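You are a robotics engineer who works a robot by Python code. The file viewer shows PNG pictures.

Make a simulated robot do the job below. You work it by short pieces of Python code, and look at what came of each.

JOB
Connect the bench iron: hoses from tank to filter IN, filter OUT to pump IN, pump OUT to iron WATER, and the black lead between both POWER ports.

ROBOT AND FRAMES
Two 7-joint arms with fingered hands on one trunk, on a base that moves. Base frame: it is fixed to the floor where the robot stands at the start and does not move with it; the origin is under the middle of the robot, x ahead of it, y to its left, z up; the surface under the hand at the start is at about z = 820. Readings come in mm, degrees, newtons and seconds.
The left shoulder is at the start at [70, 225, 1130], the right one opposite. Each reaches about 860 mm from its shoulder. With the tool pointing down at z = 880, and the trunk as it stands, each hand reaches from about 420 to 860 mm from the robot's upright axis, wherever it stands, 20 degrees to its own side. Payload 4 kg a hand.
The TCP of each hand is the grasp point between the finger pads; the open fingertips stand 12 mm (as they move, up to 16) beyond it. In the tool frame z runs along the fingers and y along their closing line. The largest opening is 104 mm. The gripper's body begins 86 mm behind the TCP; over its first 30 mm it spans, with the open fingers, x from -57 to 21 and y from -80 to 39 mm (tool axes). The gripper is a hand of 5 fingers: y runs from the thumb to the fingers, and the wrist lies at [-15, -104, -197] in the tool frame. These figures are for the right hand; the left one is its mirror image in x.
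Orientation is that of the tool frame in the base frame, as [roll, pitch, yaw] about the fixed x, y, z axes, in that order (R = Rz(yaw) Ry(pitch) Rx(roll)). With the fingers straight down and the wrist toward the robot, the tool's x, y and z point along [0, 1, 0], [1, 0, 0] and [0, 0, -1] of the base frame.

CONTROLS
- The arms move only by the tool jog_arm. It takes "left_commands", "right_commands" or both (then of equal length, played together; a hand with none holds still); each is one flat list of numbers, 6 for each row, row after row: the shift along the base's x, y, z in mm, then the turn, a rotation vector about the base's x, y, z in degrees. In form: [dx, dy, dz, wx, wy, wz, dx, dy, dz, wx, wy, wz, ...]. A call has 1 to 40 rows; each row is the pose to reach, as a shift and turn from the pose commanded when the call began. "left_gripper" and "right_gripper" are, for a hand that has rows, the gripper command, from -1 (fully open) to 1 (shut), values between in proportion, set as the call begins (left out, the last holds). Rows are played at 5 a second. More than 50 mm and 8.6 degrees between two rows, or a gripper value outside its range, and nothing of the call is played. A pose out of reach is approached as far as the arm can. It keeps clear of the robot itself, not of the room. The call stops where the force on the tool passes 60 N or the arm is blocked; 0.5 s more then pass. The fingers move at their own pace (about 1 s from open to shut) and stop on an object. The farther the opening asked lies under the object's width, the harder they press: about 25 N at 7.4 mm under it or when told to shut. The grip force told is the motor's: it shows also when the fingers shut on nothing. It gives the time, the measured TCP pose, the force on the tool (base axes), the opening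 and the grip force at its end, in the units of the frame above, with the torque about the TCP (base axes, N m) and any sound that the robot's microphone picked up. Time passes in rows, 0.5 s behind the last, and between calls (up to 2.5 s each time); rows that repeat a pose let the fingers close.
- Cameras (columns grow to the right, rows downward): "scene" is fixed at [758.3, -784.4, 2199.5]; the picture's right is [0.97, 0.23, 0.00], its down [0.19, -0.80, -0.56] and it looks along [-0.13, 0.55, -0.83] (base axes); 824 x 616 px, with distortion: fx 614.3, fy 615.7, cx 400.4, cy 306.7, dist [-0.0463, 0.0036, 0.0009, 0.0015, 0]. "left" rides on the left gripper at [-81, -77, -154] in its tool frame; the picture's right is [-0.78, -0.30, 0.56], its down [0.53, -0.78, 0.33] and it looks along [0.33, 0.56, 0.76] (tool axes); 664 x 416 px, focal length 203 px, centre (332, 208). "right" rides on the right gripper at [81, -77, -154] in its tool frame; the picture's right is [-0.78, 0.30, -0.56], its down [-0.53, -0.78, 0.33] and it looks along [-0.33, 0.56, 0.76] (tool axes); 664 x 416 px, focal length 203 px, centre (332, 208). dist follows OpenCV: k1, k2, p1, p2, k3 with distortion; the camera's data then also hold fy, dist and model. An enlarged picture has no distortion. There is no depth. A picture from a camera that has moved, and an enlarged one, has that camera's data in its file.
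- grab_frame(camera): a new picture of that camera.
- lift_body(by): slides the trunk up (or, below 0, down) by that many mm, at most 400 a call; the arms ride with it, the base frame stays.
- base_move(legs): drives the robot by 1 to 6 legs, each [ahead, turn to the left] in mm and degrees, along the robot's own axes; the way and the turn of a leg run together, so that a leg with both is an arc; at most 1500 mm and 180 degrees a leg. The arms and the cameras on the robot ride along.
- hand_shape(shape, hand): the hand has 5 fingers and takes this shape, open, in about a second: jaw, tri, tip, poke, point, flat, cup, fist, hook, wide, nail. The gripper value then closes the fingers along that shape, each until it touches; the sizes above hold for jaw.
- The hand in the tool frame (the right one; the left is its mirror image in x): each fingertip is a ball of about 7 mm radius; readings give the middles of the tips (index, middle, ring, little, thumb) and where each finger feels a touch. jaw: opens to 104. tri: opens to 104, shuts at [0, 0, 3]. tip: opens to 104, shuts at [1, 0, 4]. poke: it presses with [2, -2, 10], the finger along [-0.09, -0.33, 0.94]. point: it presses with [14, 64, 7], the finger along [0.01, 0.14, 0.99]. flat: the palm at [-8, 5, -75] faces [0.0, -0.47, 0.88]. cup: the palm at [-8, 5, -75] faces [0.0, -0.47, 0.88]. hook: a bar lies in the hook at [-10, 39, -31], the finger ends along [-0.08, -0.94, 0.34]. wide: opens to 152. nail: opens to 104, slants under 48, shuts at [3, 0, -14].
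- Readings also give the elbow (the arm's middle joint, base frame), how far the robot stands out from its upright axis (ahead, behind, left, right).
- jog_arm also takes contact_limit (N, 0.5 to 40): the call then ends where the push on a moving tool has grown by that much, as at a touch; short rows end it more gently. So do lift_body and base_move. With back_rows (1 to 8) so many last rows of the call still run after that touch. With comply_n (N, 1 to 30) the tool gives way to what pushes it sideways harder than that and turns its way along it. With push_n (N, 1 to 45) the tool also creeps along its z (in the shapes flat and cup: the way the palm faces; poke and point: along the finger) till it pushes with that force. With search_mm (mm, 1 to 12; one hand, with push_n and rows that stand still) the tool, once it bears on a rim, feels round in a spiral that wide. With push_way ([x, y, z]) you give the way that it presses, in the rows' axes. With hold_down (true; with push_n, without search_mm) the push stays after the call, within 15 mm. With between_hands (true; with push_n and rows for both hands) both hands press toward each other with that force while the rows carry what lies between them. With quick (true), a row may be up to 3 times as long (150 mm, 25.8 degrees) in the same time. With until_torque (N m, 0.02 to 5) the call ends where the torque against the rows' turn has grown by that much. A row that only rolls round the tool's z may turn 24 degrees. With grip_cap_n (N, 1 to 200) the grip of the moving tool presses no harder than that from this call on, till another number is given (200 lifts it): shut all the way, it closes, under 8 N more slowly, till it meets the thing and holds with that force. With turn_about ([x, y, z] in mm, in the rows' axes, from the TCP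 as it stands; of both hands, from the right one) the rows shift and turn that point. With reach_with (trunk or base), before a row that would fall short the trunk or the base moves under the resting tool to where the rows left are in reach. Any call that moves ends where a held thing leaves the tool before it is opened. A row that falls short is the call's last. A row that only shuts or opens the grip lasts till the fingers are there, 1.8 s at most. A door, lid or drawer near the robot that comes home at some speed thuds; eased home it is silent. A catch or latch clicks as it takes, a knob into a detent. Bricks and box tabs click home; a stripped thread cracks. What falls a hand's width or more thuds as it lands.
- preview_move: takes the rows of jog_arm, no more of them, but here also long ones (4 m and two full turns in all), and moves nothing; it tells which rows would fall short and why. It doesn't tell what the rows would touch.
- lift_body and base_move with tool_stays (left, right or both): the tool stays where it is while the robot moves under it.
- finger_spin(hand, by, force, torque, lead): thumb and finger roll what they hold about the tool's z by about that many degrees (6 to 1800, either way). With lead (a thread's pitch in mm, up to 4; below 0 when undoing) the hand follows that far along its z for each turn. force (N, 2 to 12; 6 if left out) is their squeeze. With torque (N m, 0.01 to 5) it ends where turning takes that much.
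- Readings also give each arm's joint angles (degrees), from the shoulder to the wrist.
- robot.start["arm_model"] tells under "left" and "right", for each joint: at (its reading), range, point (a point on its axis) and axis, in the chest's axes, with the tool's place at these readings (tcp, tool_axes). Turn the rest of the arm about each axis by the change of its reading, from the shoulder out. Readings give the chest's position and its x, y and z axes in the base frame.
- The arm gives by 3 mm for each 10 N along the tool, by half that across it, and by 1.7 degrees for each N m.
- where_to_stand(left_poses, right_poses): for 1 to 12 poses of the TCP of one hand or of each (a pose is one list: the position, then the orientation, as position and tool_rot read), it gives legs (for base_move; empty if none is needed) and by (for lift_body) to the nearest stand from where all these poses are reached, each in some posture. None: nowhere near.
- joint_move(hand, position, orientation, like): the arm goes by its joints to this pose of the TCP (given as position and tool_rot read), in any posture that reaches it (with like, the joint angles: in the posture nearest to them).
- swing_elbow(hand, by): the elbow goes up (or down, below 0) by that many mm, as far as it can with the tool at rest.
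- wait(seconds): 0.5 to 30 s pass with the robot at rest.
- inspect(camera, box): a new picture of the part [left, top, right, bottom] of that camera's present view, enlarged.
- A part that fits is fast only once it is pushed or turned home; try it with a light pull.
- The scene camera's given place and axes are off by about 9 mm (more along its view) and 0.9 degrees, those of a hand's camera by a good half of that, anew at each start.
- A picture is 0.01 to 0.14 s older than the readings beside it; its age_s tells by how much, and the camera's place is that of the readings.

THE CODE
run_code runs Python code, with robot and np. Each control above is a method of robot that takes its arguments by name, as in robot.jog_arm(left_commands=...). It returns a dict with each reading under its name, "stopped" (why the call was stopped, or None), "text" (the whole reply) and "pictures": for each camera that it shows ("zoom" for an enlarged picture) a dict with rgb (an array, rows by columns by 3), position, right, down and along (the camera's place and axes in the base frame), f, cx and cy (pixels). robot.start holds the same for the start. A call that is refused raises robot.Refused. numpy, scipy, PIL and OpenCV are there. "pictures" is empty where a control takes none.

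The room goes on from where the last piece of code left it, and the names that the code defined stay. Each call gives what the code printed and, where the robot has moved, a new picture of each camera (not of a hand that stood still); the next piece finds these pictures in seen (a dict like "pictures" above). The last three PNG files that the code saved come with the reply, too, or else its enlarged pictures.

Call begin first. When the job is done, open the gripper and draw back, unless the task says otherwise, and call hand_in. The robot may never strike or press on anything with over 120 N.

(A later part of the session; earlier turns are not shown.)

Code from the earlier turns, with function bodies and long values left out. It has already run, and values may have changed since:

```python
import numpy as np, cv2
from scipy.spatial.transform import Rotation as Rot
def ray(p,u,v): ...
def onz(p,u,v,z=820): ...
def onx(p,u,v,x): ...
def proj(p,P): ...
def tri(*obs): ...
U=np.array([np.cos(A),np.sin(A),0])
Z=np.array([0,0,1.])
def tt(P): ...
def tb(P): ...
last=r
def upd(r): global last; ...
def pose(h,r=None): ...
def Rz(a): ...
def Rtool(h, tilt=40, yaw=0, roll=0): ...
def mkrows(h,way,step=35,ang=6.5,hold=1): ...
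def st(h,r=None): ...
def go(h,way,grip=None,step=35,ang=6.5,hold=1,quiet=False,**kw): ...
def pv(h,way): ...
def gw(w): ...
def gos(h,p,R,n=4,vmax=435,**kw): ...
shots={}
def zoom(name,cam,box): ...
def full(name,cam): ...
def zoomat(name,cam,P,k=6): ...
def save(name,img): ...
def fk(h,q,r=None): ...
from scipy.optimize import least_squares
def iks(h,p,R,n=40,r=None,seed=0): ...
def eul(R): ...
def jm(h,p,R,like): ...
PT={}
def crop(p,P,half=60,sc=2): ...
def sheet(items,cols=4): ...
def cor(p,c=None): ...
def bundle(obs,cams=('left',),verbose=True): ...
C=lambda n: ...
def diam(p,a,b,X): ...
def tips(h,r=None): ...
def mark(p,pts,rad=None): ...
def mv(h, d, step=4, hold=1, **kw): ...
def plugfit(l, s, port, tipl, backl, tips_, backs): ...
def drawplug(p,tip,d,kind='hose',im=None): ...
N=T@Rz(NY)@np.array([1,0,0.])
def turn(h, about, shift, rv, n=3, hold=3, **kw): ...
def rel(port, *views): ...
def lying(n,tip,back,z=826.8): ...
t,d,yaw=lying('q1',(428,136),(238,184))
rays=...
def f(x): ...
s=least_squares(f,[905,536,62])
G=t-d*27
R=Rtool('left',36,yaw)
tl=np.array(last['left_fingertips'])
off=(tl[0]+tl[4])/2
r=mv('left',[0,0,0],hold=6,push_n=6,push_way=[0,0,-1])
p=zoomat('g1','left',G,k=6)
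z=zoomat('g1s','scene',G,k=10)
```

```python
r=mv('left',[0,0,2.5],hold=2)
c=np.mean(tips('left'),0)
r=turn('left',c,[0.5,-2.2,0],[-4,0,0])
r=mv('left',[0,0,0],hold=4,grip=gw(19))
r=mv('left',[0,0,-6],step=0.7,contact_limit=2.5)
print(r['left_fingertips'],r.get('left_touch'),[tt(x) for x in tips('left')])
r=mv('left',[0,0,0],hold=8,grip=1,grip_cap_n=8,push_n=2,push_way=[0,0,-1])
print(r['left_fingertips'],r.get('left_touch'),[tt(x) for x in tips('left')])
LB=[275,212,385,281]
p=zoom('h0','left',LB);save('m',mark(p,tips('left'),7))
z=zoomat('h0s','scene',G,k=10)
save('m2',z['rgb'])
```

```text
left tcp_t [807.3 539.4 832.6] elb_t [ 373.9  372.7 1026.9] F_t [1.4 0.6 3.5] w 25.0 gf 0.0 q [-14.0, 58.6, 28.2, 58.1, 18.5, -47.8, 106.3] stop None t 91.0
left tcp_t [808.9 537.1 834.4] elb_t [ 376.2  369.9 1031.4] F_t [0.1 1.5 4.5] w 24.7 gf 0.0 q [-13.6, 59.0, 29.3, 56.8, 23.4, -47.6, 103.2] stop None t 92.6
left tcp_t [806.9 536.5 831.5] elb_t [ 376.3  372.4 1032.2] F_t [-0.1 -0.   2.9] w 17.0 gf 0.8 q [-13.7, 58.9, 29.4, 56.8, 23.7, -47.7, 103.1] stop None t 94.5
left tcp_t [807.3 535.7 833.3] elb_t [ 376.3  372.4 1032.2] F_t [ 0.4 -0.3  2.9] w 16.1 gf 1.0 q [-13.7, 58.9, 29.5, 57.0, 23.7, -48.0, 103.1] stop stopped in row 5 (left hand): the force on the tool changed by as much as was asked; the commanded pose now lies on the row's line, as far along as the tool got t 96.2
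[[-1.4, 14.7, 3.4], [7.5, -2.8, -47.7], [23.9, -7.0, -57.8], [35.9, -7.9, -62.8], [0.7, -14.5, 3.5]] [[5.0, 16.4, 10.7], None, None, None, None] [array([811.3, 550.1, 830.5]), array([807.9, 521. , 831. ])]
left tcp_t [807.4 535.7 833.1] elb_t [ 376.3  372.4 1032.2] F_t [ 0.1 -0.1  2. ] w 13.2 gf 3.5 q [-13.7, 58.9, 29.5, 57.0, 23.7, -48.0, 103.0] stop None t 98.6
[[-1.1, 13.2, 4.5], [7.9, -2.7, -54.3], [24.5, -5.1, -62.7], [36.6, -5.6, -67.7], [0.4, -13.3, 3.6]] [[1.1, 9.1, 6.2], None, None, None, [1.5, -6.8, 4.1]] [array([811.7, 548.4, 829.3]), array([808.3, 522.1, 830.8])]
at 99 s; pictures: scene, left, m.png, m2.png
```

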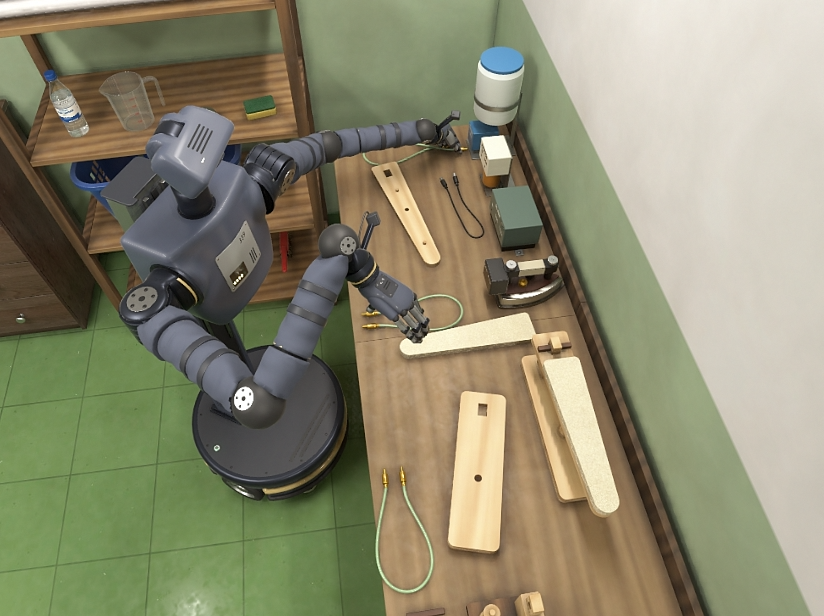

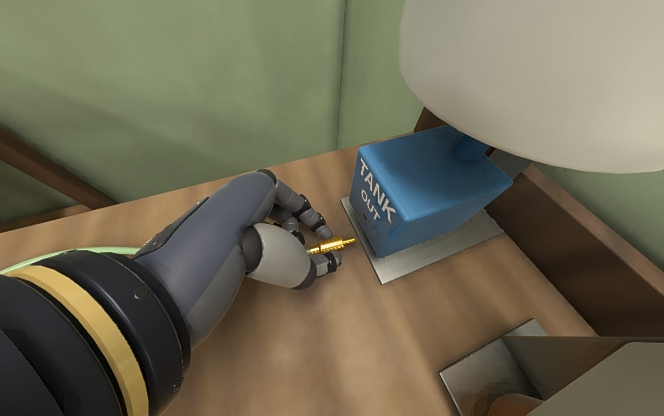

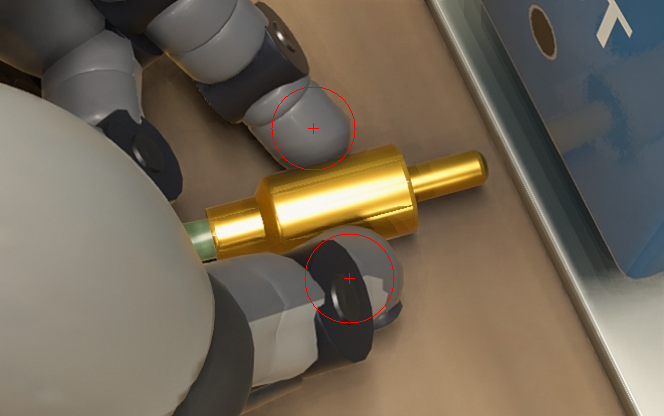

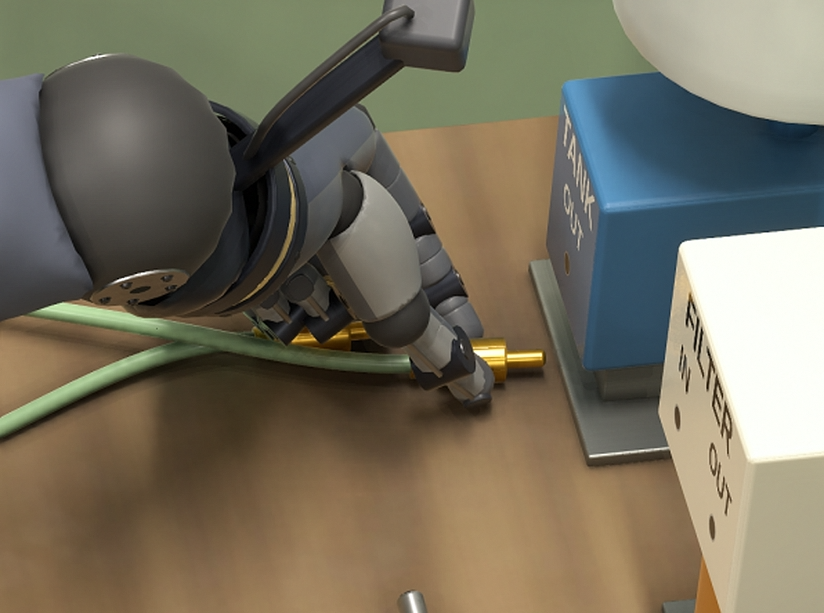

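```python
t0,d0,y0=lying('h0',(485,167),(211,234))
p0,R0=pose('left');tipT=R0.T@(t0-p0);dT=R0.T@d0;print(tipT,dT)
r=mv('left',[0,0,0],hold=4,grip=1,grip_cap_n=18)
r=mv('left',[-8,0,12],step=4,hold=1)
def Ralign(R,dT,target):
    a=R@dT;w=np.cross(a,target);ang=np.arctan2(np.linalg.norm(w),a@target)
    return Rot.from_rotvec(w/max(np.linalg.norm(w),1e-9)*ang).as_matrix()@R
R=Ralign(R0,dT,N)
r=go('left',[(PT['tank']-N*8-R@tipT,R)],step=8,hold=3)
print(r['left_fingertips'],r.get('left_touch'))
p=zoom('h1','left',LB);z=zoomat('h1s','scene',PT['tank']-U*15,k=14)
save('m',p['rgb']);save('m2',z['rgb'])
```

```text
tip [836.8 533.4 826.8] len 46.34501116532443 yaw -4.924195889854204
[-20.1  -0.   22.6] [-0.8 -0.   0.6]
left tcp_t [807.3 535.8 833.4] elb_t [ 376.3  372.4 1032.2] F_t [0.  0.2 1.8] w 11.0 gf 10.3 q [-13.7, 58.9, 29.5, 57.0, 23.7, -48.0, 103.1] stop None t 100.1
left tcp_t [800.2 535.2 843.4] elb_t [ 367.6  379.  1032. ] F_t [0.3 0.3 0. ] w 11.8 gf 8.3 q [-17.7, 58.6, 33.4, 61.0, 24.1, -50.2, 103.1] stop None t 101.2
left tcp_t [803.1 536.9 869.7] elb_t [ 374.2  377.3 1035.8] F_t [-0.1  0.2  0. ] w 11.8 gf 7.9 q [-15.7, 60.0, 33.8, 63.3, 20.8, -58.0, 108.4] stop None t 102.7
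[[-1.5, 12.1, 3.6], [8.3, -1.3, -60.1], [24.6, -4.7, -64.9], [36.7, -5.9, -71.0], [-1.3, -11.7, 3.2]] [[-0.2, 8.6, 4.7], None, None, None, [0.3, -6.6, 3.9]]
at 103 s; pictures: scene, left, m.png, m2.png
```

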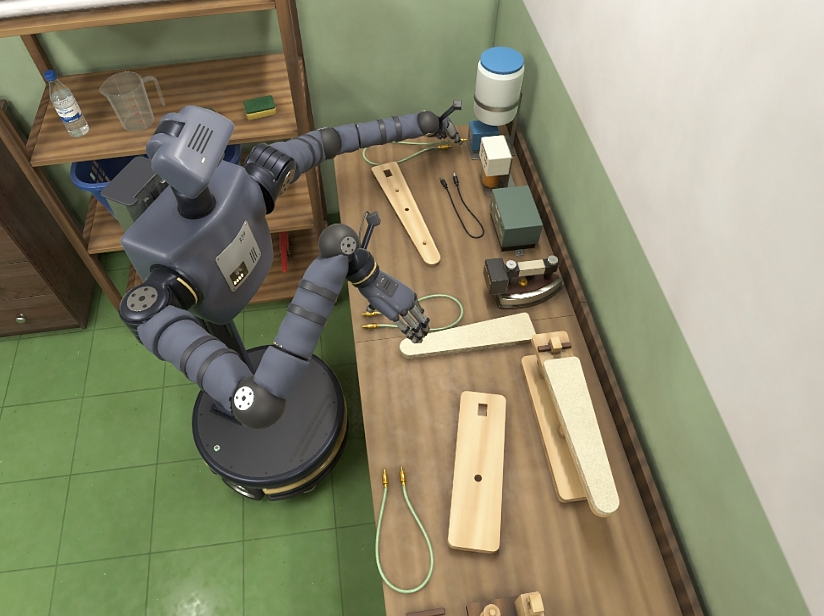

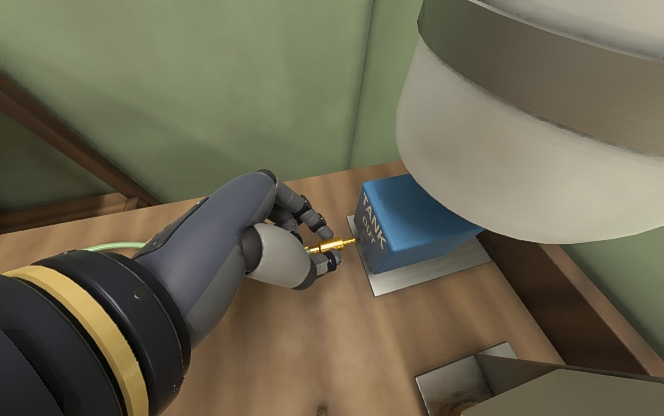

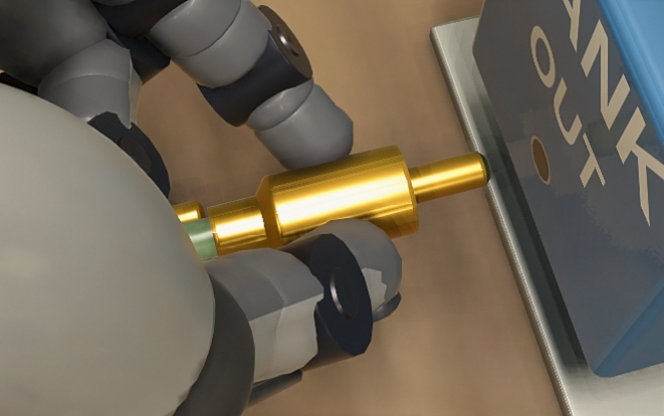

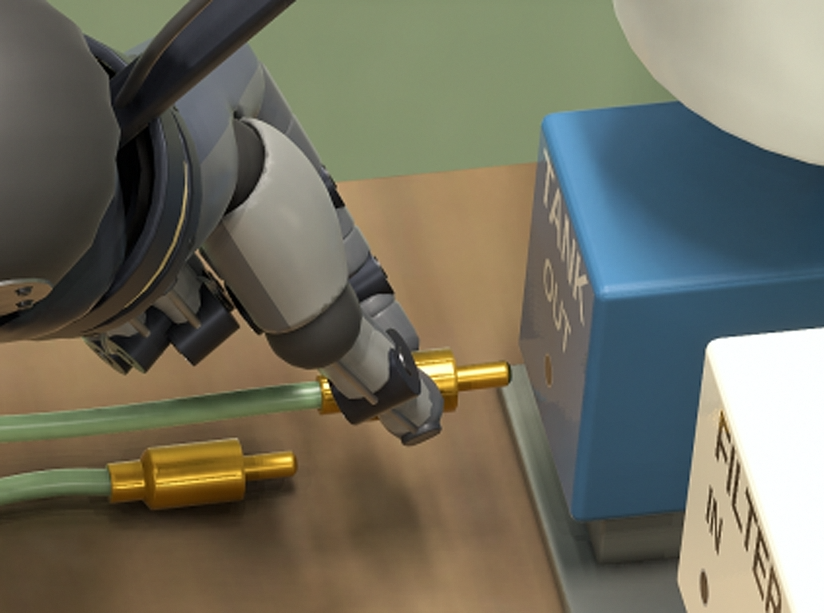

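```python
d=rel(PT['tank'],('h1',(541,158.5),(486,167.5)),('h1s',(548.5,371),(512,373.5)))
print('kin',tt(pose('left')[0]+pose('left')[1]@tipT-PT['tank']))
def look(n,port,k=14):
    p=zoom(n,'left',LB);z=zoomat(n+'s','scene',port-U*15,k=k)
    a=p['rgb'][100:240,400:600];a=cv2.resize(a,None,fx=3,fy=3,interpolation=cv2.INTER_CUBIC)
    u,v=proj(cor(z),port);u=int(u)-130;v=int(v)-70;b=cv2.resize(z['rgb'][v:v+140,u:u+200],None,fx=3,fy=3,interpolation=cv2.INTER_CUBIC)
    shots[n]['org']=(400,100);shots[n+'s']['org']=(u,v)
    save('m',p['rgb']);save('m2',np.hstack([a,b]))
def rel2(n,port,pl,tl,ps,ts):
    f=lambda s,q,o:np.array(shots[s]['org'])+(np.array(q)-[o,0]+.5)/3-.5
    return rel(port,(n,f(n,pl,0),f(n,tl,0)),(n+'s',f(n+'s',ps,600),f(n+'s',ts,600)))
r=mv('left',[-d[0]-2.5,-d[1],-d[2]],step=2,hold=3)
look('h2',PT['tank'])
```

```text
tip-port [-8.9  0.8 -0.5] [0.4, 0.4]
kin [-9.3  0.9 -0.6]
left tcp_t [810.9 538.  870.7] elb_t [ 383.3  371.1 1041.4] F_t [ 0.1 -0.  -0.2] w 11.8 gf 7.6 q [-12.8, 60.9, 31.3, 61.0, 20.9, -57.4, 108.1] stop None t 104.2
at 104 s; pictures: scene, left, m.png, m2.png
```

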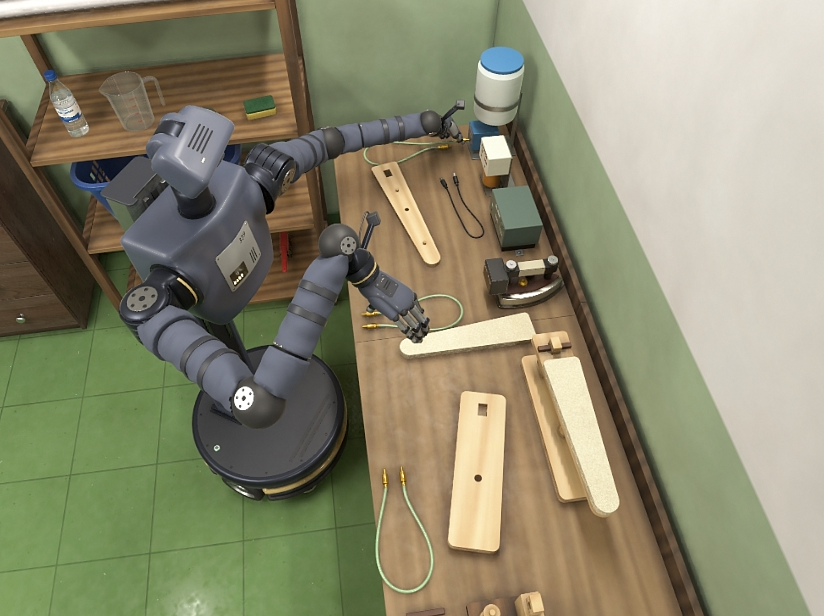

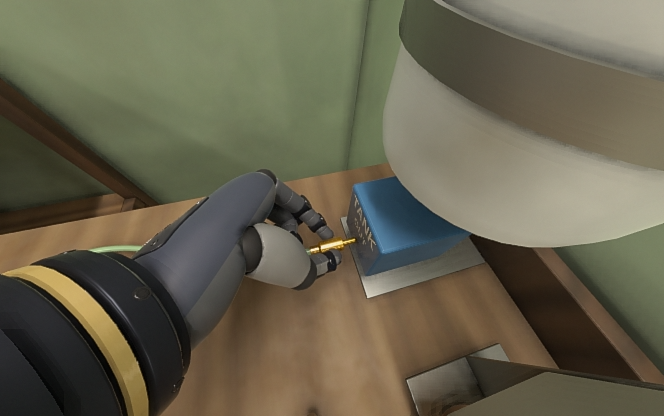

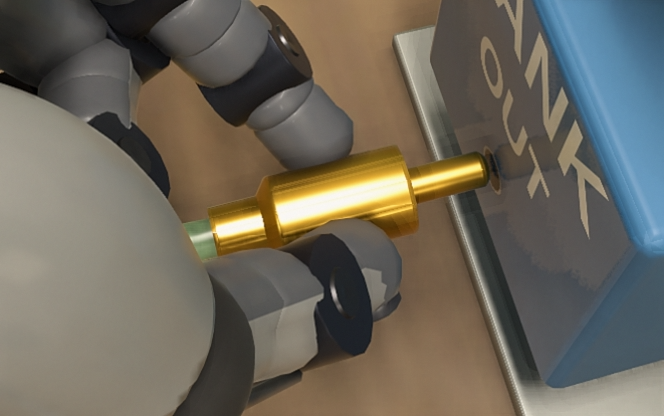

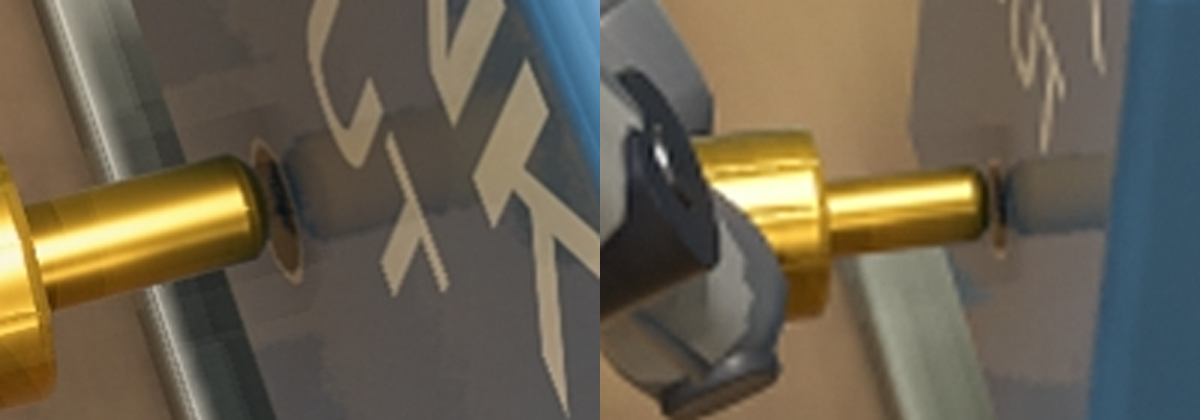

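```python
d=rel2('h2',PT['tank'],(276,210),(257,207),(999,208),(987,204))
r=mv('left',[0,-0.4,-0.1],hold=1,quiet=True)
r=mv('left',tt(N)*3.5,step=0.7,hold=4)
look('h3',PT['tank'])
```

```text
tip-port [-1.   0.3  0.2] [0.1, 0.1]
left tcp_t [814.5 536.8 872.4] elb_t [ 386.6  373.4 1042.6] F_t [-0.4 -0.1 -0.3] w 11.8 gf 8.1 q [-11.8, 61.1, 30.5, 60.4, 20.9, -57.4, 108.0] stop None t 106.6
at 107 s; pictures: scene, m.png, m2.png
```

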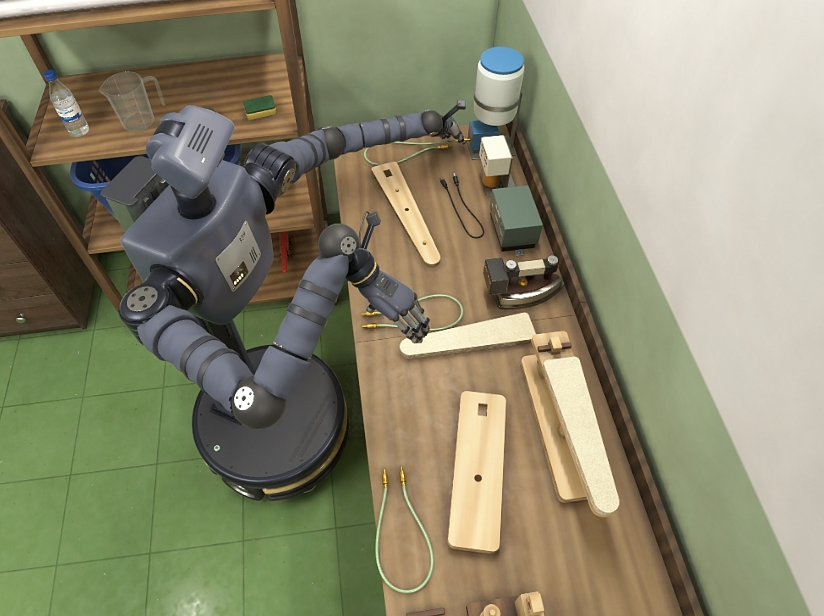

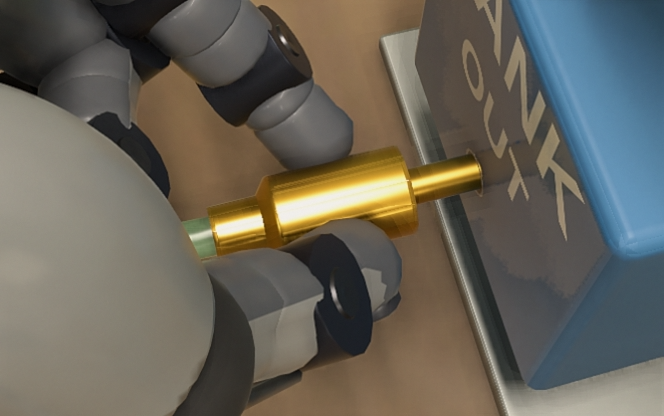

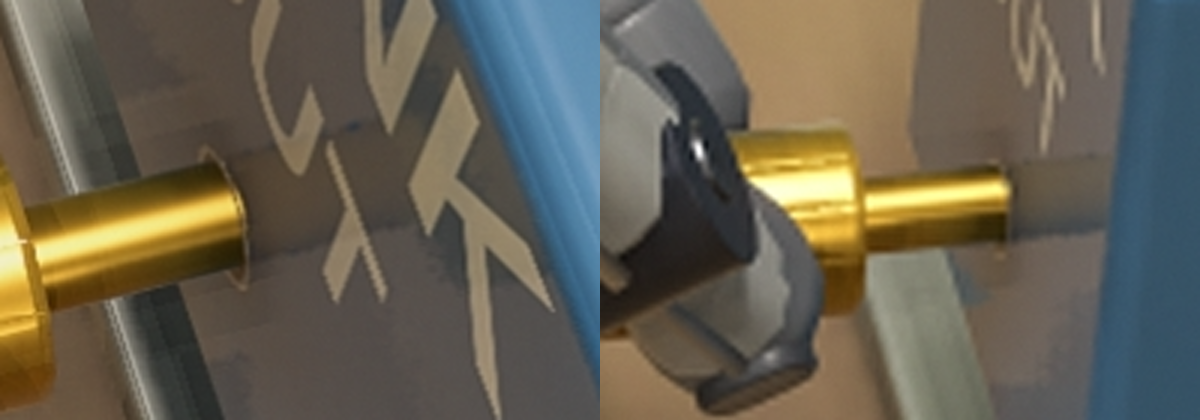

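```python
r=mv('left',[0,-0.3,-0.3],hold=0,quiet=True)
r=mv('left',tt(N)*3,step=0.7,hold=4)
print(r['left_fingertips'],r.get('left_touch'))
look('h4',PT['tank'])
```

```text
left tcp_t [815.4 536.1 870.7] elb_t [ 387.8  372.7 1038.1] F_t [ 0.5 -0.7 -0.2] w 0.0 gf 3.5 q [-11.2, 61.2, 30.0, 59.9, 20.8, -57.2, 108.0] stop stopped in row 5 (left hand): the held thing left the tool; the commanded pose is now the measured one t 108.3
[[-1.0, 8.0, 4.4], [9.2, -4.6, -46.5], [24.8, -8.0, -56.1], [35.5, -8.8, -62.3], [0.5, -6.9, 3.5]] None
at 108 s; pictures: scene, left, m.png, m2.png
```

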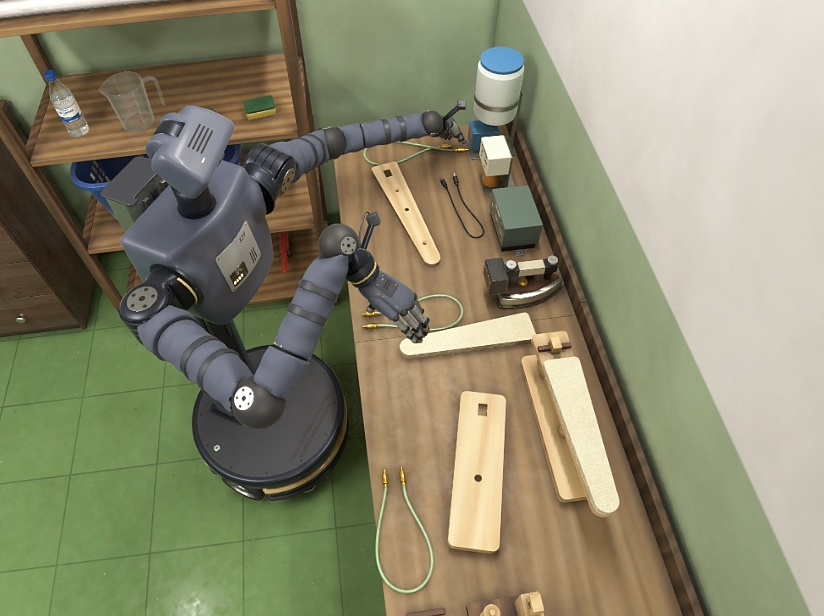

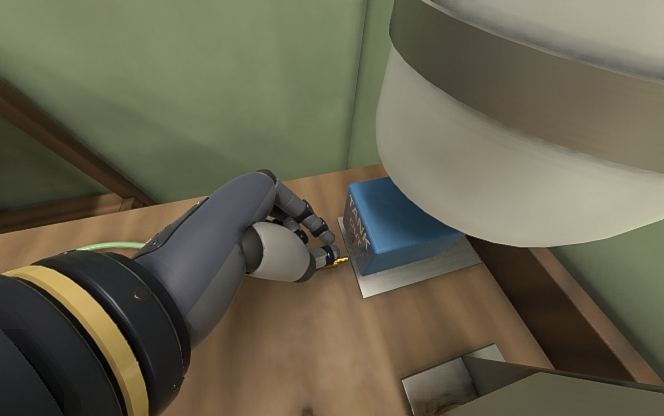

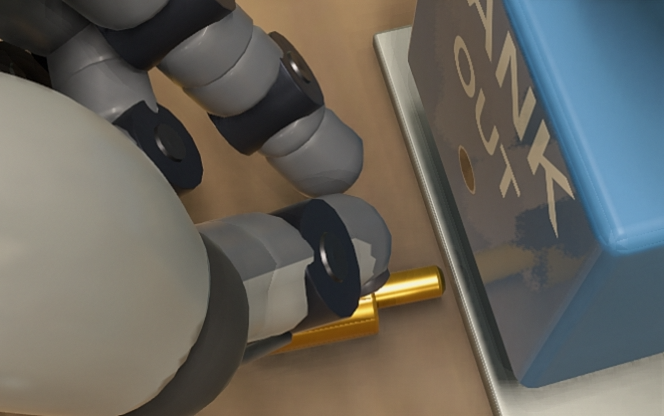

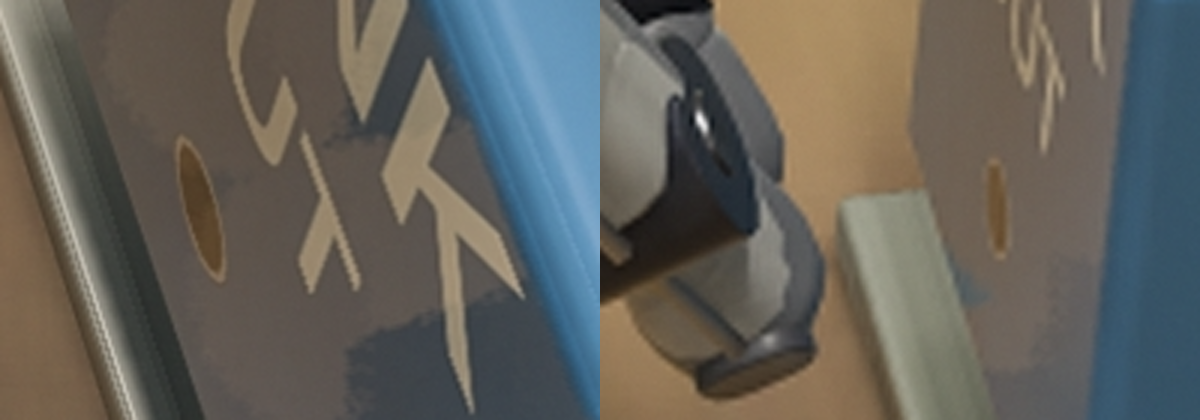

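```python
r=mv('left',[-35,0,10],step=12,grip=gw(24),hold=4)
p=zoomat('q1','left',tb([815,536,827]),k=5)
z=zoomat('q1s','scene',tb([800,536,835]),k=10)
```

```text
left tcp_t [780.6 536.1 880.5] elb_t [ 348.8  387.4 1031.6] F_t [ 0.1 -0.2 -0.2] w 23.1 gf 0.0 q [-22.4, 57.1, 41.8, 70.8, 20.3, -61.6, 107.3] stop None t 110.0
at 110 s; pictures: scene, left, 220_zoom.png, 222_zoom.png
```

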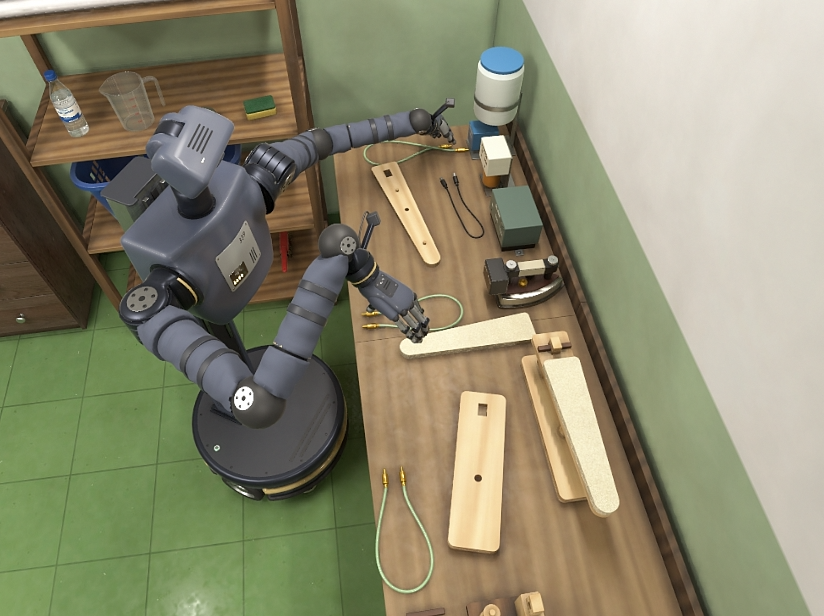

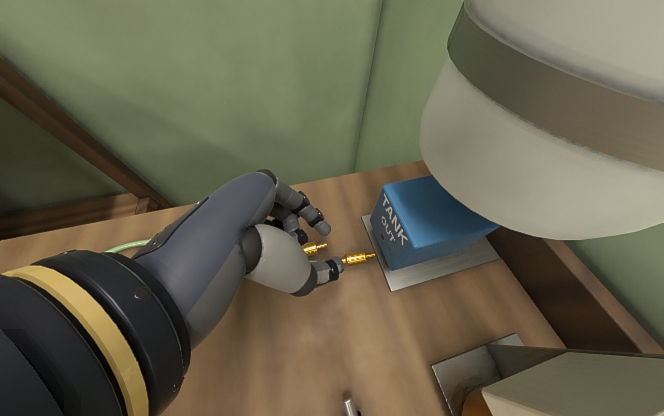

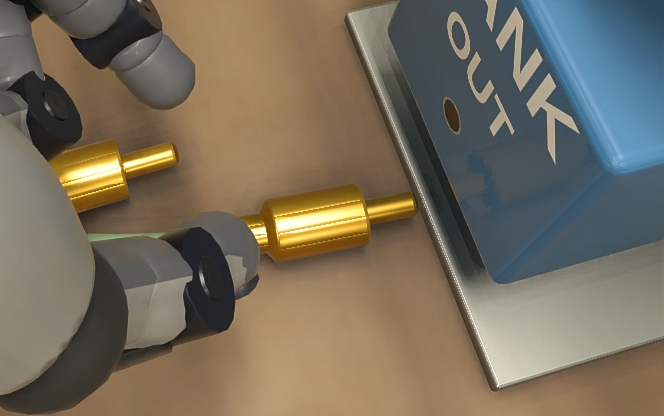

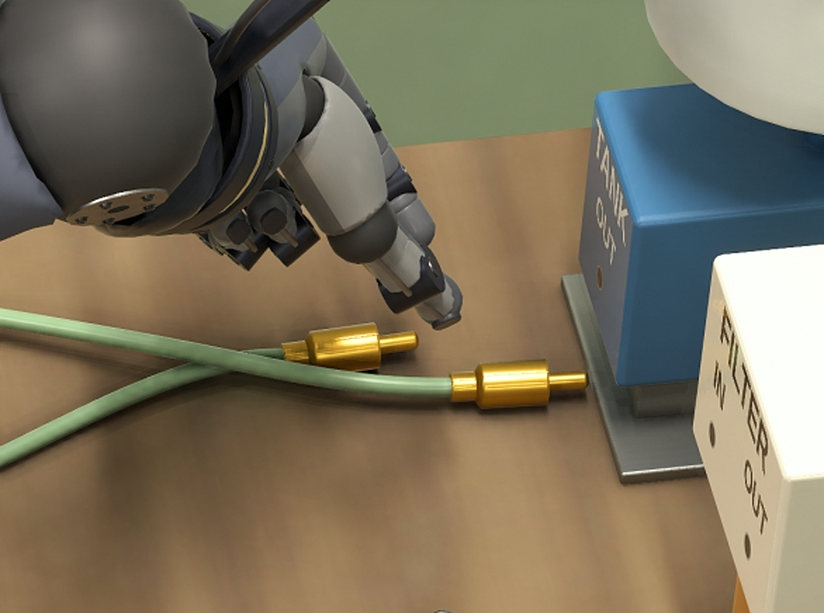

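```python
def pick(h,t,d,tilt=36,back=26,w=22,cap=40,z0=826.8,roll=0,over=25,close=True):
    dd=tt(d);yaw=np.degrees(np.arctan2(dd[1],dd[0]));G=t-d*back;G[2]=z0
    R=Rtool(h,tilt,yaw,roll);off=np.array([-0.5 if h=='left' else 0.5,-0.5,3.6])
    r=go(h,[(G-R@off+Z*over,R)],grip=gw(w),step=25,hold=3,quiet=True)
    r=go(h,[(G-R@off+Z*8,R)],step=8,hold=1,quiet=True)
    r=mv(h,[0,0,-10],step=1,contact_limit=2,quiet=True)
    print('down',r[h+'_fingertips'][0],r[h+'_fingertips'][4],r.get(h+'_touch'),[tt(x) for x in tips(h)],'G',tt(G))
    if close:
        r=mv(h,[0,0,0],hold=8,grip=1,grip_cap_n=cap)
        print('shut',r[h+'_fingertips'][0],r[h+'_fingertips'][4],r.get(h+'_touch'))
    return r
t,d,yaw=lying('q1',(415,204),(238,233));lying('q1s',(587,380),(451,388))
r=pick('left',t,d)
r=mv('left',[0,0,6],step=2,hold=2)
p=zoom('h0','left',LB);save('m',mark(p,tips('left'),7))
z=zoomat('h0s','scene',t,k=14);save('m2',z['rgb'])
```

```text
tip [838.6 529.1 826.8] len 43.957549110777144 yaw -4.333888830948409
tip [840.1 530.3 826.8] len 45.43106598039471 yaw -2.679746899845605
down [-0.1, 17.9, 4.2] [-0.4, -19.0, 2.4] [None, None, None, None, [5.0, -19.7, 11.7]] [array([813.8, 547.8, 829.8]), array([810.3, 511. , 831.3])] G [812.7 531.1 826.8]
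left tcp_t [809.9 530.2 833. ] elb_t [ 373.4  370.7 1028.3] F_t [-0.3 -0.   1. ] w 9.9 gf 11.2 q [-13.2, 58.0, 28.2, 59.1, 17.7, -48.4, 106.2] stop None t 117.0
shut [-2.0, 10.2, 3.6] [0.2, -13.9, 3.5] [[-1.1, 5.8, 4.3], None, None, None, [-0.2, -9.0, 4.5]]
left tcp_t [811.8 530.9 837.8] elb_t [ 375.   369.  1027.2] F_t [-0.1  0.   0.1] w 9.9 gf 11.5 q [-13.7, 58.3, 28.9, 59.8, 18.1, -49.2, 105.8] stop None t 118.1
at 118 s; pictures: scene, left, m.png, m2.png
```

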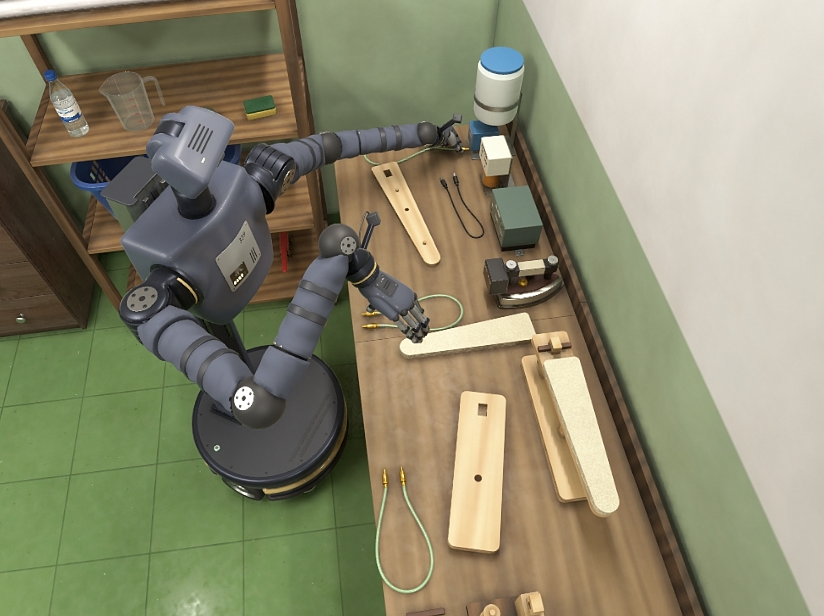

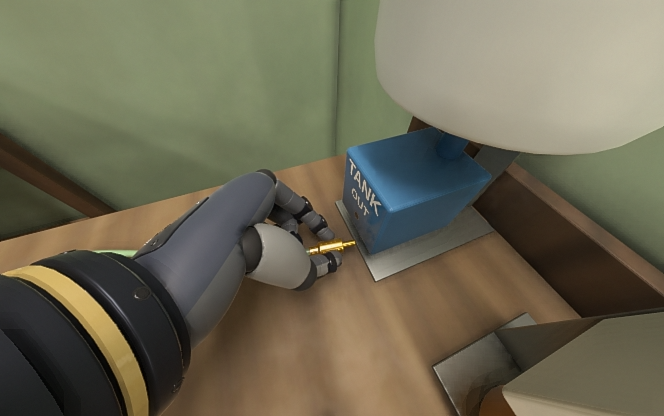

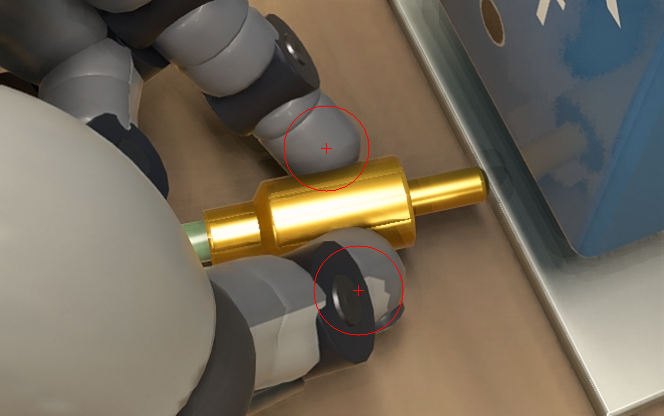

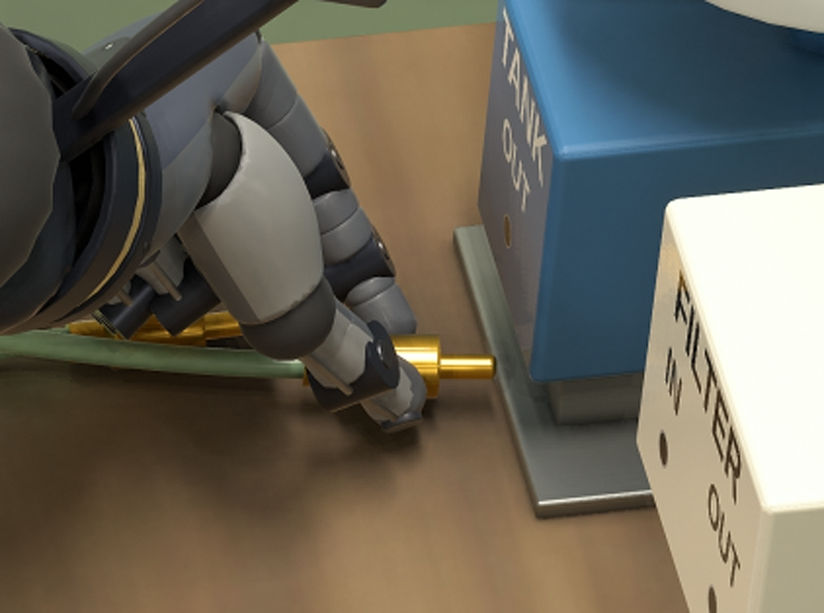

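```python
r=mv('left',[6,0,1],step=1,hold=2,contact_limit=1.5)
ims=[]
for i in range(14):
    r=mv('left',[0.7,0,0],step=0.7,hold=3,quiet=True)
    F=tt(r.get('left_mean force',r['left_contact_force']))
    print(i,tt(pose('left')[0]),F,r['left_gripper_width'],r['left_finger_force'],r['left_fingertips'][0],r['left_fingertips'][4],r.get('left_touch'),r['stopped'])
    if F[0]<-0.5 or r['stopped']:
        p=zoom('tmp','left',LB);ims.append((p['rgb'][80:330,200:560],'%d F%.1f'%(i,F[0])))
    if r['stopped'] or F[0]<-8: break
if ims: save('m',sheet(ims,3))
```

```text
left tcp_t [817.5 530.4 838.5] elb_t [ 379.8  366.4 1025.8] F_t [ 0.2  0.3 -0.1] w 9.6 gf 11.7 q [-11.7, 58.8, 27.5, 58.2, 18.2, -48.9, 105.4] stop None t 120.1
0 [817.5 530.3 838.5] [ 0.2 -0.1 -0.3] 9.6 11.3 [-2.0, 10.2, 3.6] [-1.1, -13.1, 2.9] [[-1.3, 5.8, 5.4], None, None, None, [-1.0, -7.3, 4.4]] None
1 [818.1 532.3 839.7] [-0.1  0.2 -0.2] 9.7 11.5 [-1.2, 9.9, 3.7] [-1.7, -13.0, 2.6] [[-1.1, 6.1, 4.8], None, None, None, [-0.4, -7.6, 3.5]] None
2 [818.2 532.2 839.7] [ 0.1 -0.1  0.1] 9.6 11.6 [-1.2, 9.9, 3.7] [-1.7, -13.0, 2.6] [[-0.7, 5.6, 3.3], None, None, None, [-0.1, -7.9, 3.7]] None
3 [819.9 531.8 839.2] [ 0.2  0.2 -0.1] 9.6 11.4 [-1.2, 9.9, 3.7] [-1.7, -13.0, 2.6] [[-1.3, 6.7, 4.1], None, None, None, [0.2, -8.1, 4.1]] None
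4 [819.9 531.9 839.1] [-0.   0.3 -0.1] 9.6 10.9 [-1.2, 9.9, 3.7] [-1.7, -13.0, 2.6] [[-1.0, 6.1, 4.0], None, None, None, [0.4, -8.4, 4.3]] None
5 [821.9 531.1 837.9] [ 0.2  0.3 -0.5] 9.6 10.9 [-1.2, 9.9, 3.7] [-1.7, -13.0, 2.6] [[-1.8, 6.0, 4.7], None, None, None, [-0.6, -7.9, 3.5]] None
6 [822.2 531.9 836.9] [-0.1 -0.  -0.2] 9.6 11.2 [-1.2, 9.9, 3.7] [-1.7, -13.0, 2.6] [[-0.7, 5.3, 4.3], None, None, None, [0.3, -8.0, 3.8]] None
7 [822.2 531.9 836.7] [-0.1  0.3  0. ] 9.6 10.9 [-1.2, 9.9, 3.7] [-1.7, -13.0, 2.6] [[-1.1, 5.7, 4.2], None, None, None, [0.0, -8.2, 4.4]] None
8 [824.  531.7 839.4] [-0.8  0.3 -0.1] 9.6 11.6 [-1.2, 9.9, 3.7] [-1.7, -13.0, 2.6] [[-0.6, 6.4, 3.8], None, None, None, [-0.1, -8.1, 3.7]] None
9 [824.  531.7 839.4] [-0.4  0.5 -0.3] 9.6 11.1 [-1.2, 9.9, 3.7] [-1.7, -13.0, 2.6] [[-0.8, 6.1, 4.1], None, None, None, [0.2, -8.2, 3.8]] None
10 [826.7 530.9 841.4] [-1.4  0.3  0.1] 8.6 10.6 [-4.2, 3.4, 2.6] [0.1, -6.3, 0.4] None None
11 [826.5 530.8 841. ] [-0.6  0.2  3.1] 2.0 8.7 [-1.7, 4.7, 3.4] [-1.4, -7.0, 2.0] [[2.1, 2.8, 8.7], None, None, None, [2.0, -4.2, 7.5]] None
12 [826.6 530.6 840.5] [-0.6 -0.3  4.5] 3.8 4.9 [-1.7, 4.7, 3.4] [-1.4, -7.0, 2.0] [None, None, None, None, [1.6, -3.6, 5.9]] None
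13 [826.5 530.3 840.9] [-0.9 -0.5  3.9] 1.6 4.7 [-1.7, 4.7, 3.4] [-1.4, -7.0, 2.0] [None, None, None, None, [2.2, -4.2, 6.2]] None
at 135 s; pictures: scene, left, m.png
```

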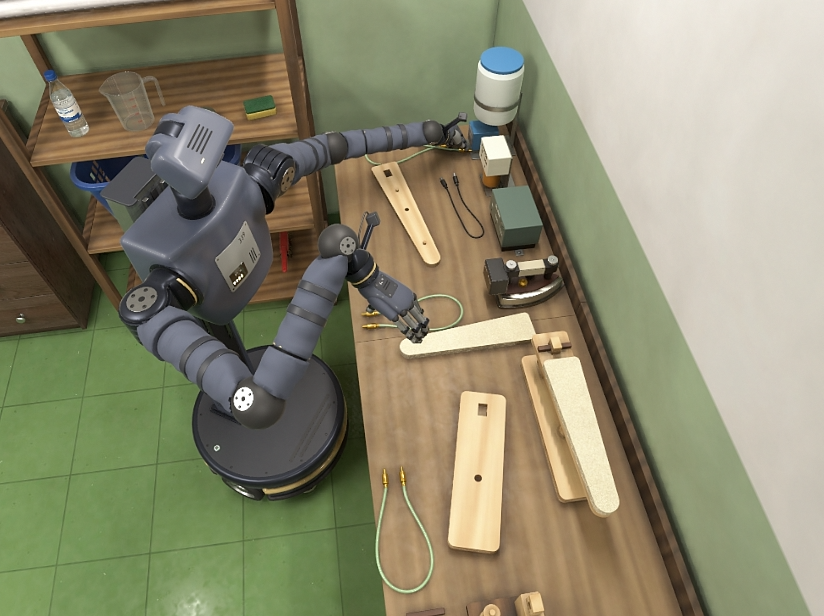

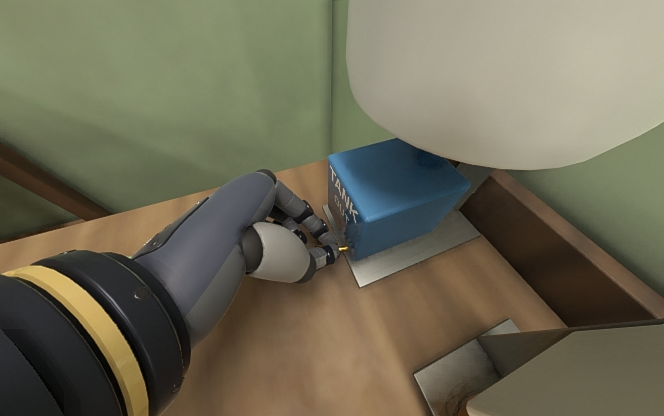

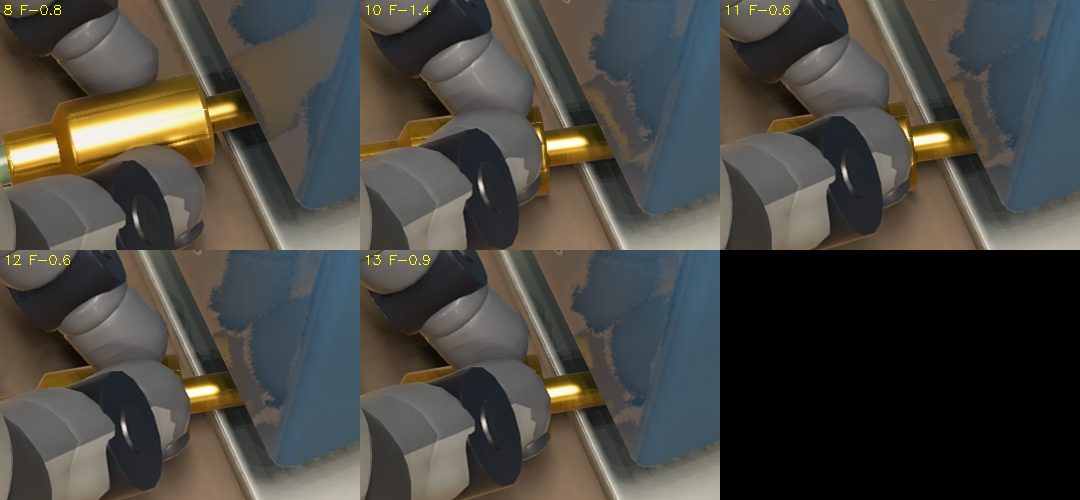

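```python
r=mv('left',[-3,0,8],step=4,hold=1)
r=mv('left',[-22,0,18],step=10,grip=gw(24),hold=4)
p=zoomat('q1','left',tb([825,531,827]),k=6)
z=zoomat('q1s','scene',tb([810,536,835]),k=10)
```

```text
left tcp_t [826.  531.7 844.5] elb_t [ 387.6  363.5 1033.2] F_t [ 0.3 -0.3 -0.5] w 0.8 gf 12.9 q [-8.8, 59.7, 25.9, 56.1, 19.2, -49.0, 103.7] stop stopped in row 4 (left hand): the held thing left the tool; the commanded pose is now the measured one t 135.7
left tcp_t [804.7 531.7 863.5] elb_t [ 364.5  376.8 1033.3] F_t [ 0.2 -0.1 -0.1] w 22.3 gf 0.0 q [-18.4, 58.6, 35.0, 64.8, 20.1, -53.1, 103.7] stop None t 137.3
at 137 s; pictures: scene, left, 257_zoom.png, 259_zoom.png
```

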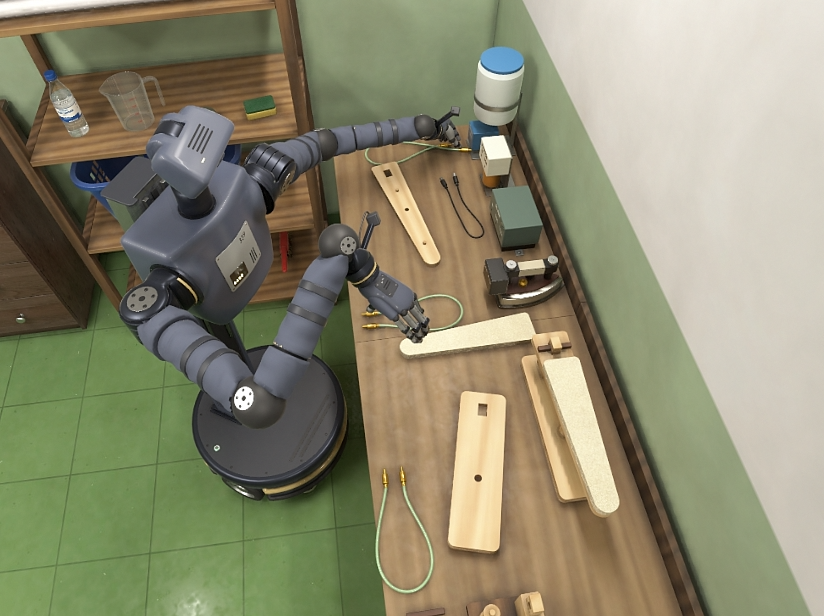

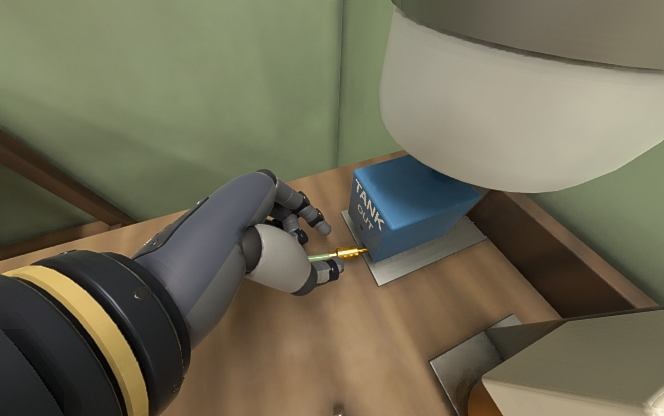

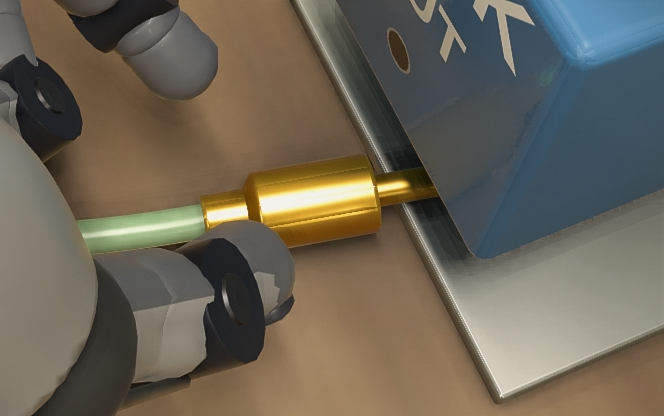

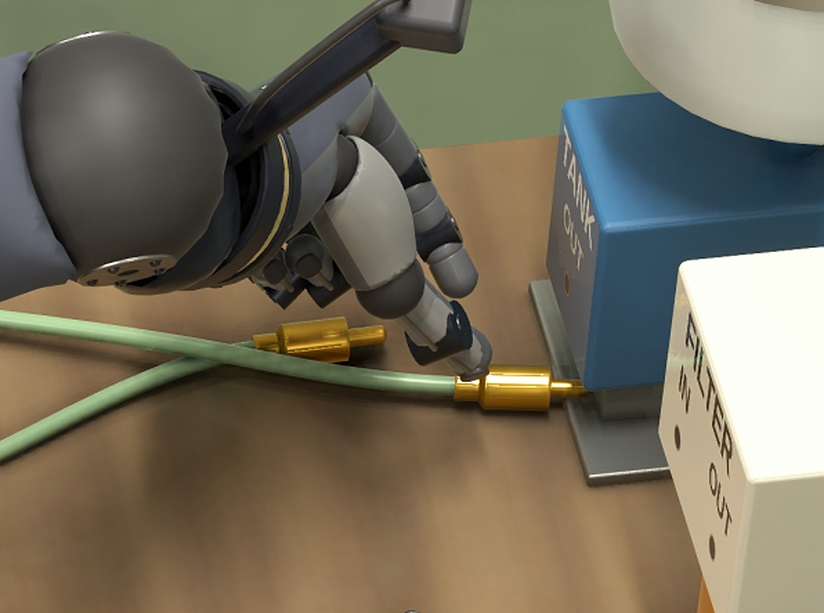

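```python
b,d,yaw=lying('q1',(380,189),(204,220));t=b+d*12.5
cn,e=tri((C('q1'),503,397),(C('q1s'),589,477));print('corner',tt(cn),e,tt(onz(C('q1'),503,397,823.4)))
print('pedestal',tt(onz(C('q1s'),604,419,823.4)),'block bottom',tt(tri((C('q1'),482,260),(C('q1s'),587,389))[0]))
r=pick('left',t,d,cap=20,over=15)
r=mv('left',[-12,0,8],step=3,hold=1)
p=zoom('h0','left',LB);save('m',mark(p,tips('left'),7))
```

```text
tip [838.1 528.1 826.8] len 33.817358727391166 yaw -9.994050213610322
corner [843.1 486.8 823.9] [0.5, 0.5] [842.8 486.8 823.4]
pedestal [854.2 514.7 823.4] block bottom [843.5 504.2 846.4]
down [0.6, 17.9, 3.9] [-0.4, -19.1, 2.3] [None, None, None, [50.2, 17.7, -38.6], [5.4, -20.9, 12.6]] [array([828.4, 549.5, 828.7]), array([821.7, 513.1, 830.8])] G [824.8 530.4 826.8]
left tcp_t [823.6 532.1 832.6] elb_t [ 381.7  370.8 1031.1] F_t [-0.   0.   1.2] w 9.0 gf 8.6 q [-11.1, 59.3, 27.3, 54.2, 24.6, -42.5, 95.7] stop None t 143.1
shut [-1.1, 11.0, 4.4] [0.1, -12.7, 2.7] [[0.2, 6.1, 5.6], None, None, None, [0.7, -8.3, 4.3]]
left tcp_t [812.5 530.9 840.4] elb_t [ 368.5  373.6 1033.3] F_t [ 0.1 -0.   0.4] w 9.0 gf 9.3 q [-16.6, 58.5, 32.1, 59.3, 24.6, -44.8, 96.5] stop None t 144.4
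at 144 s; pictures: scene, left, m.png
```

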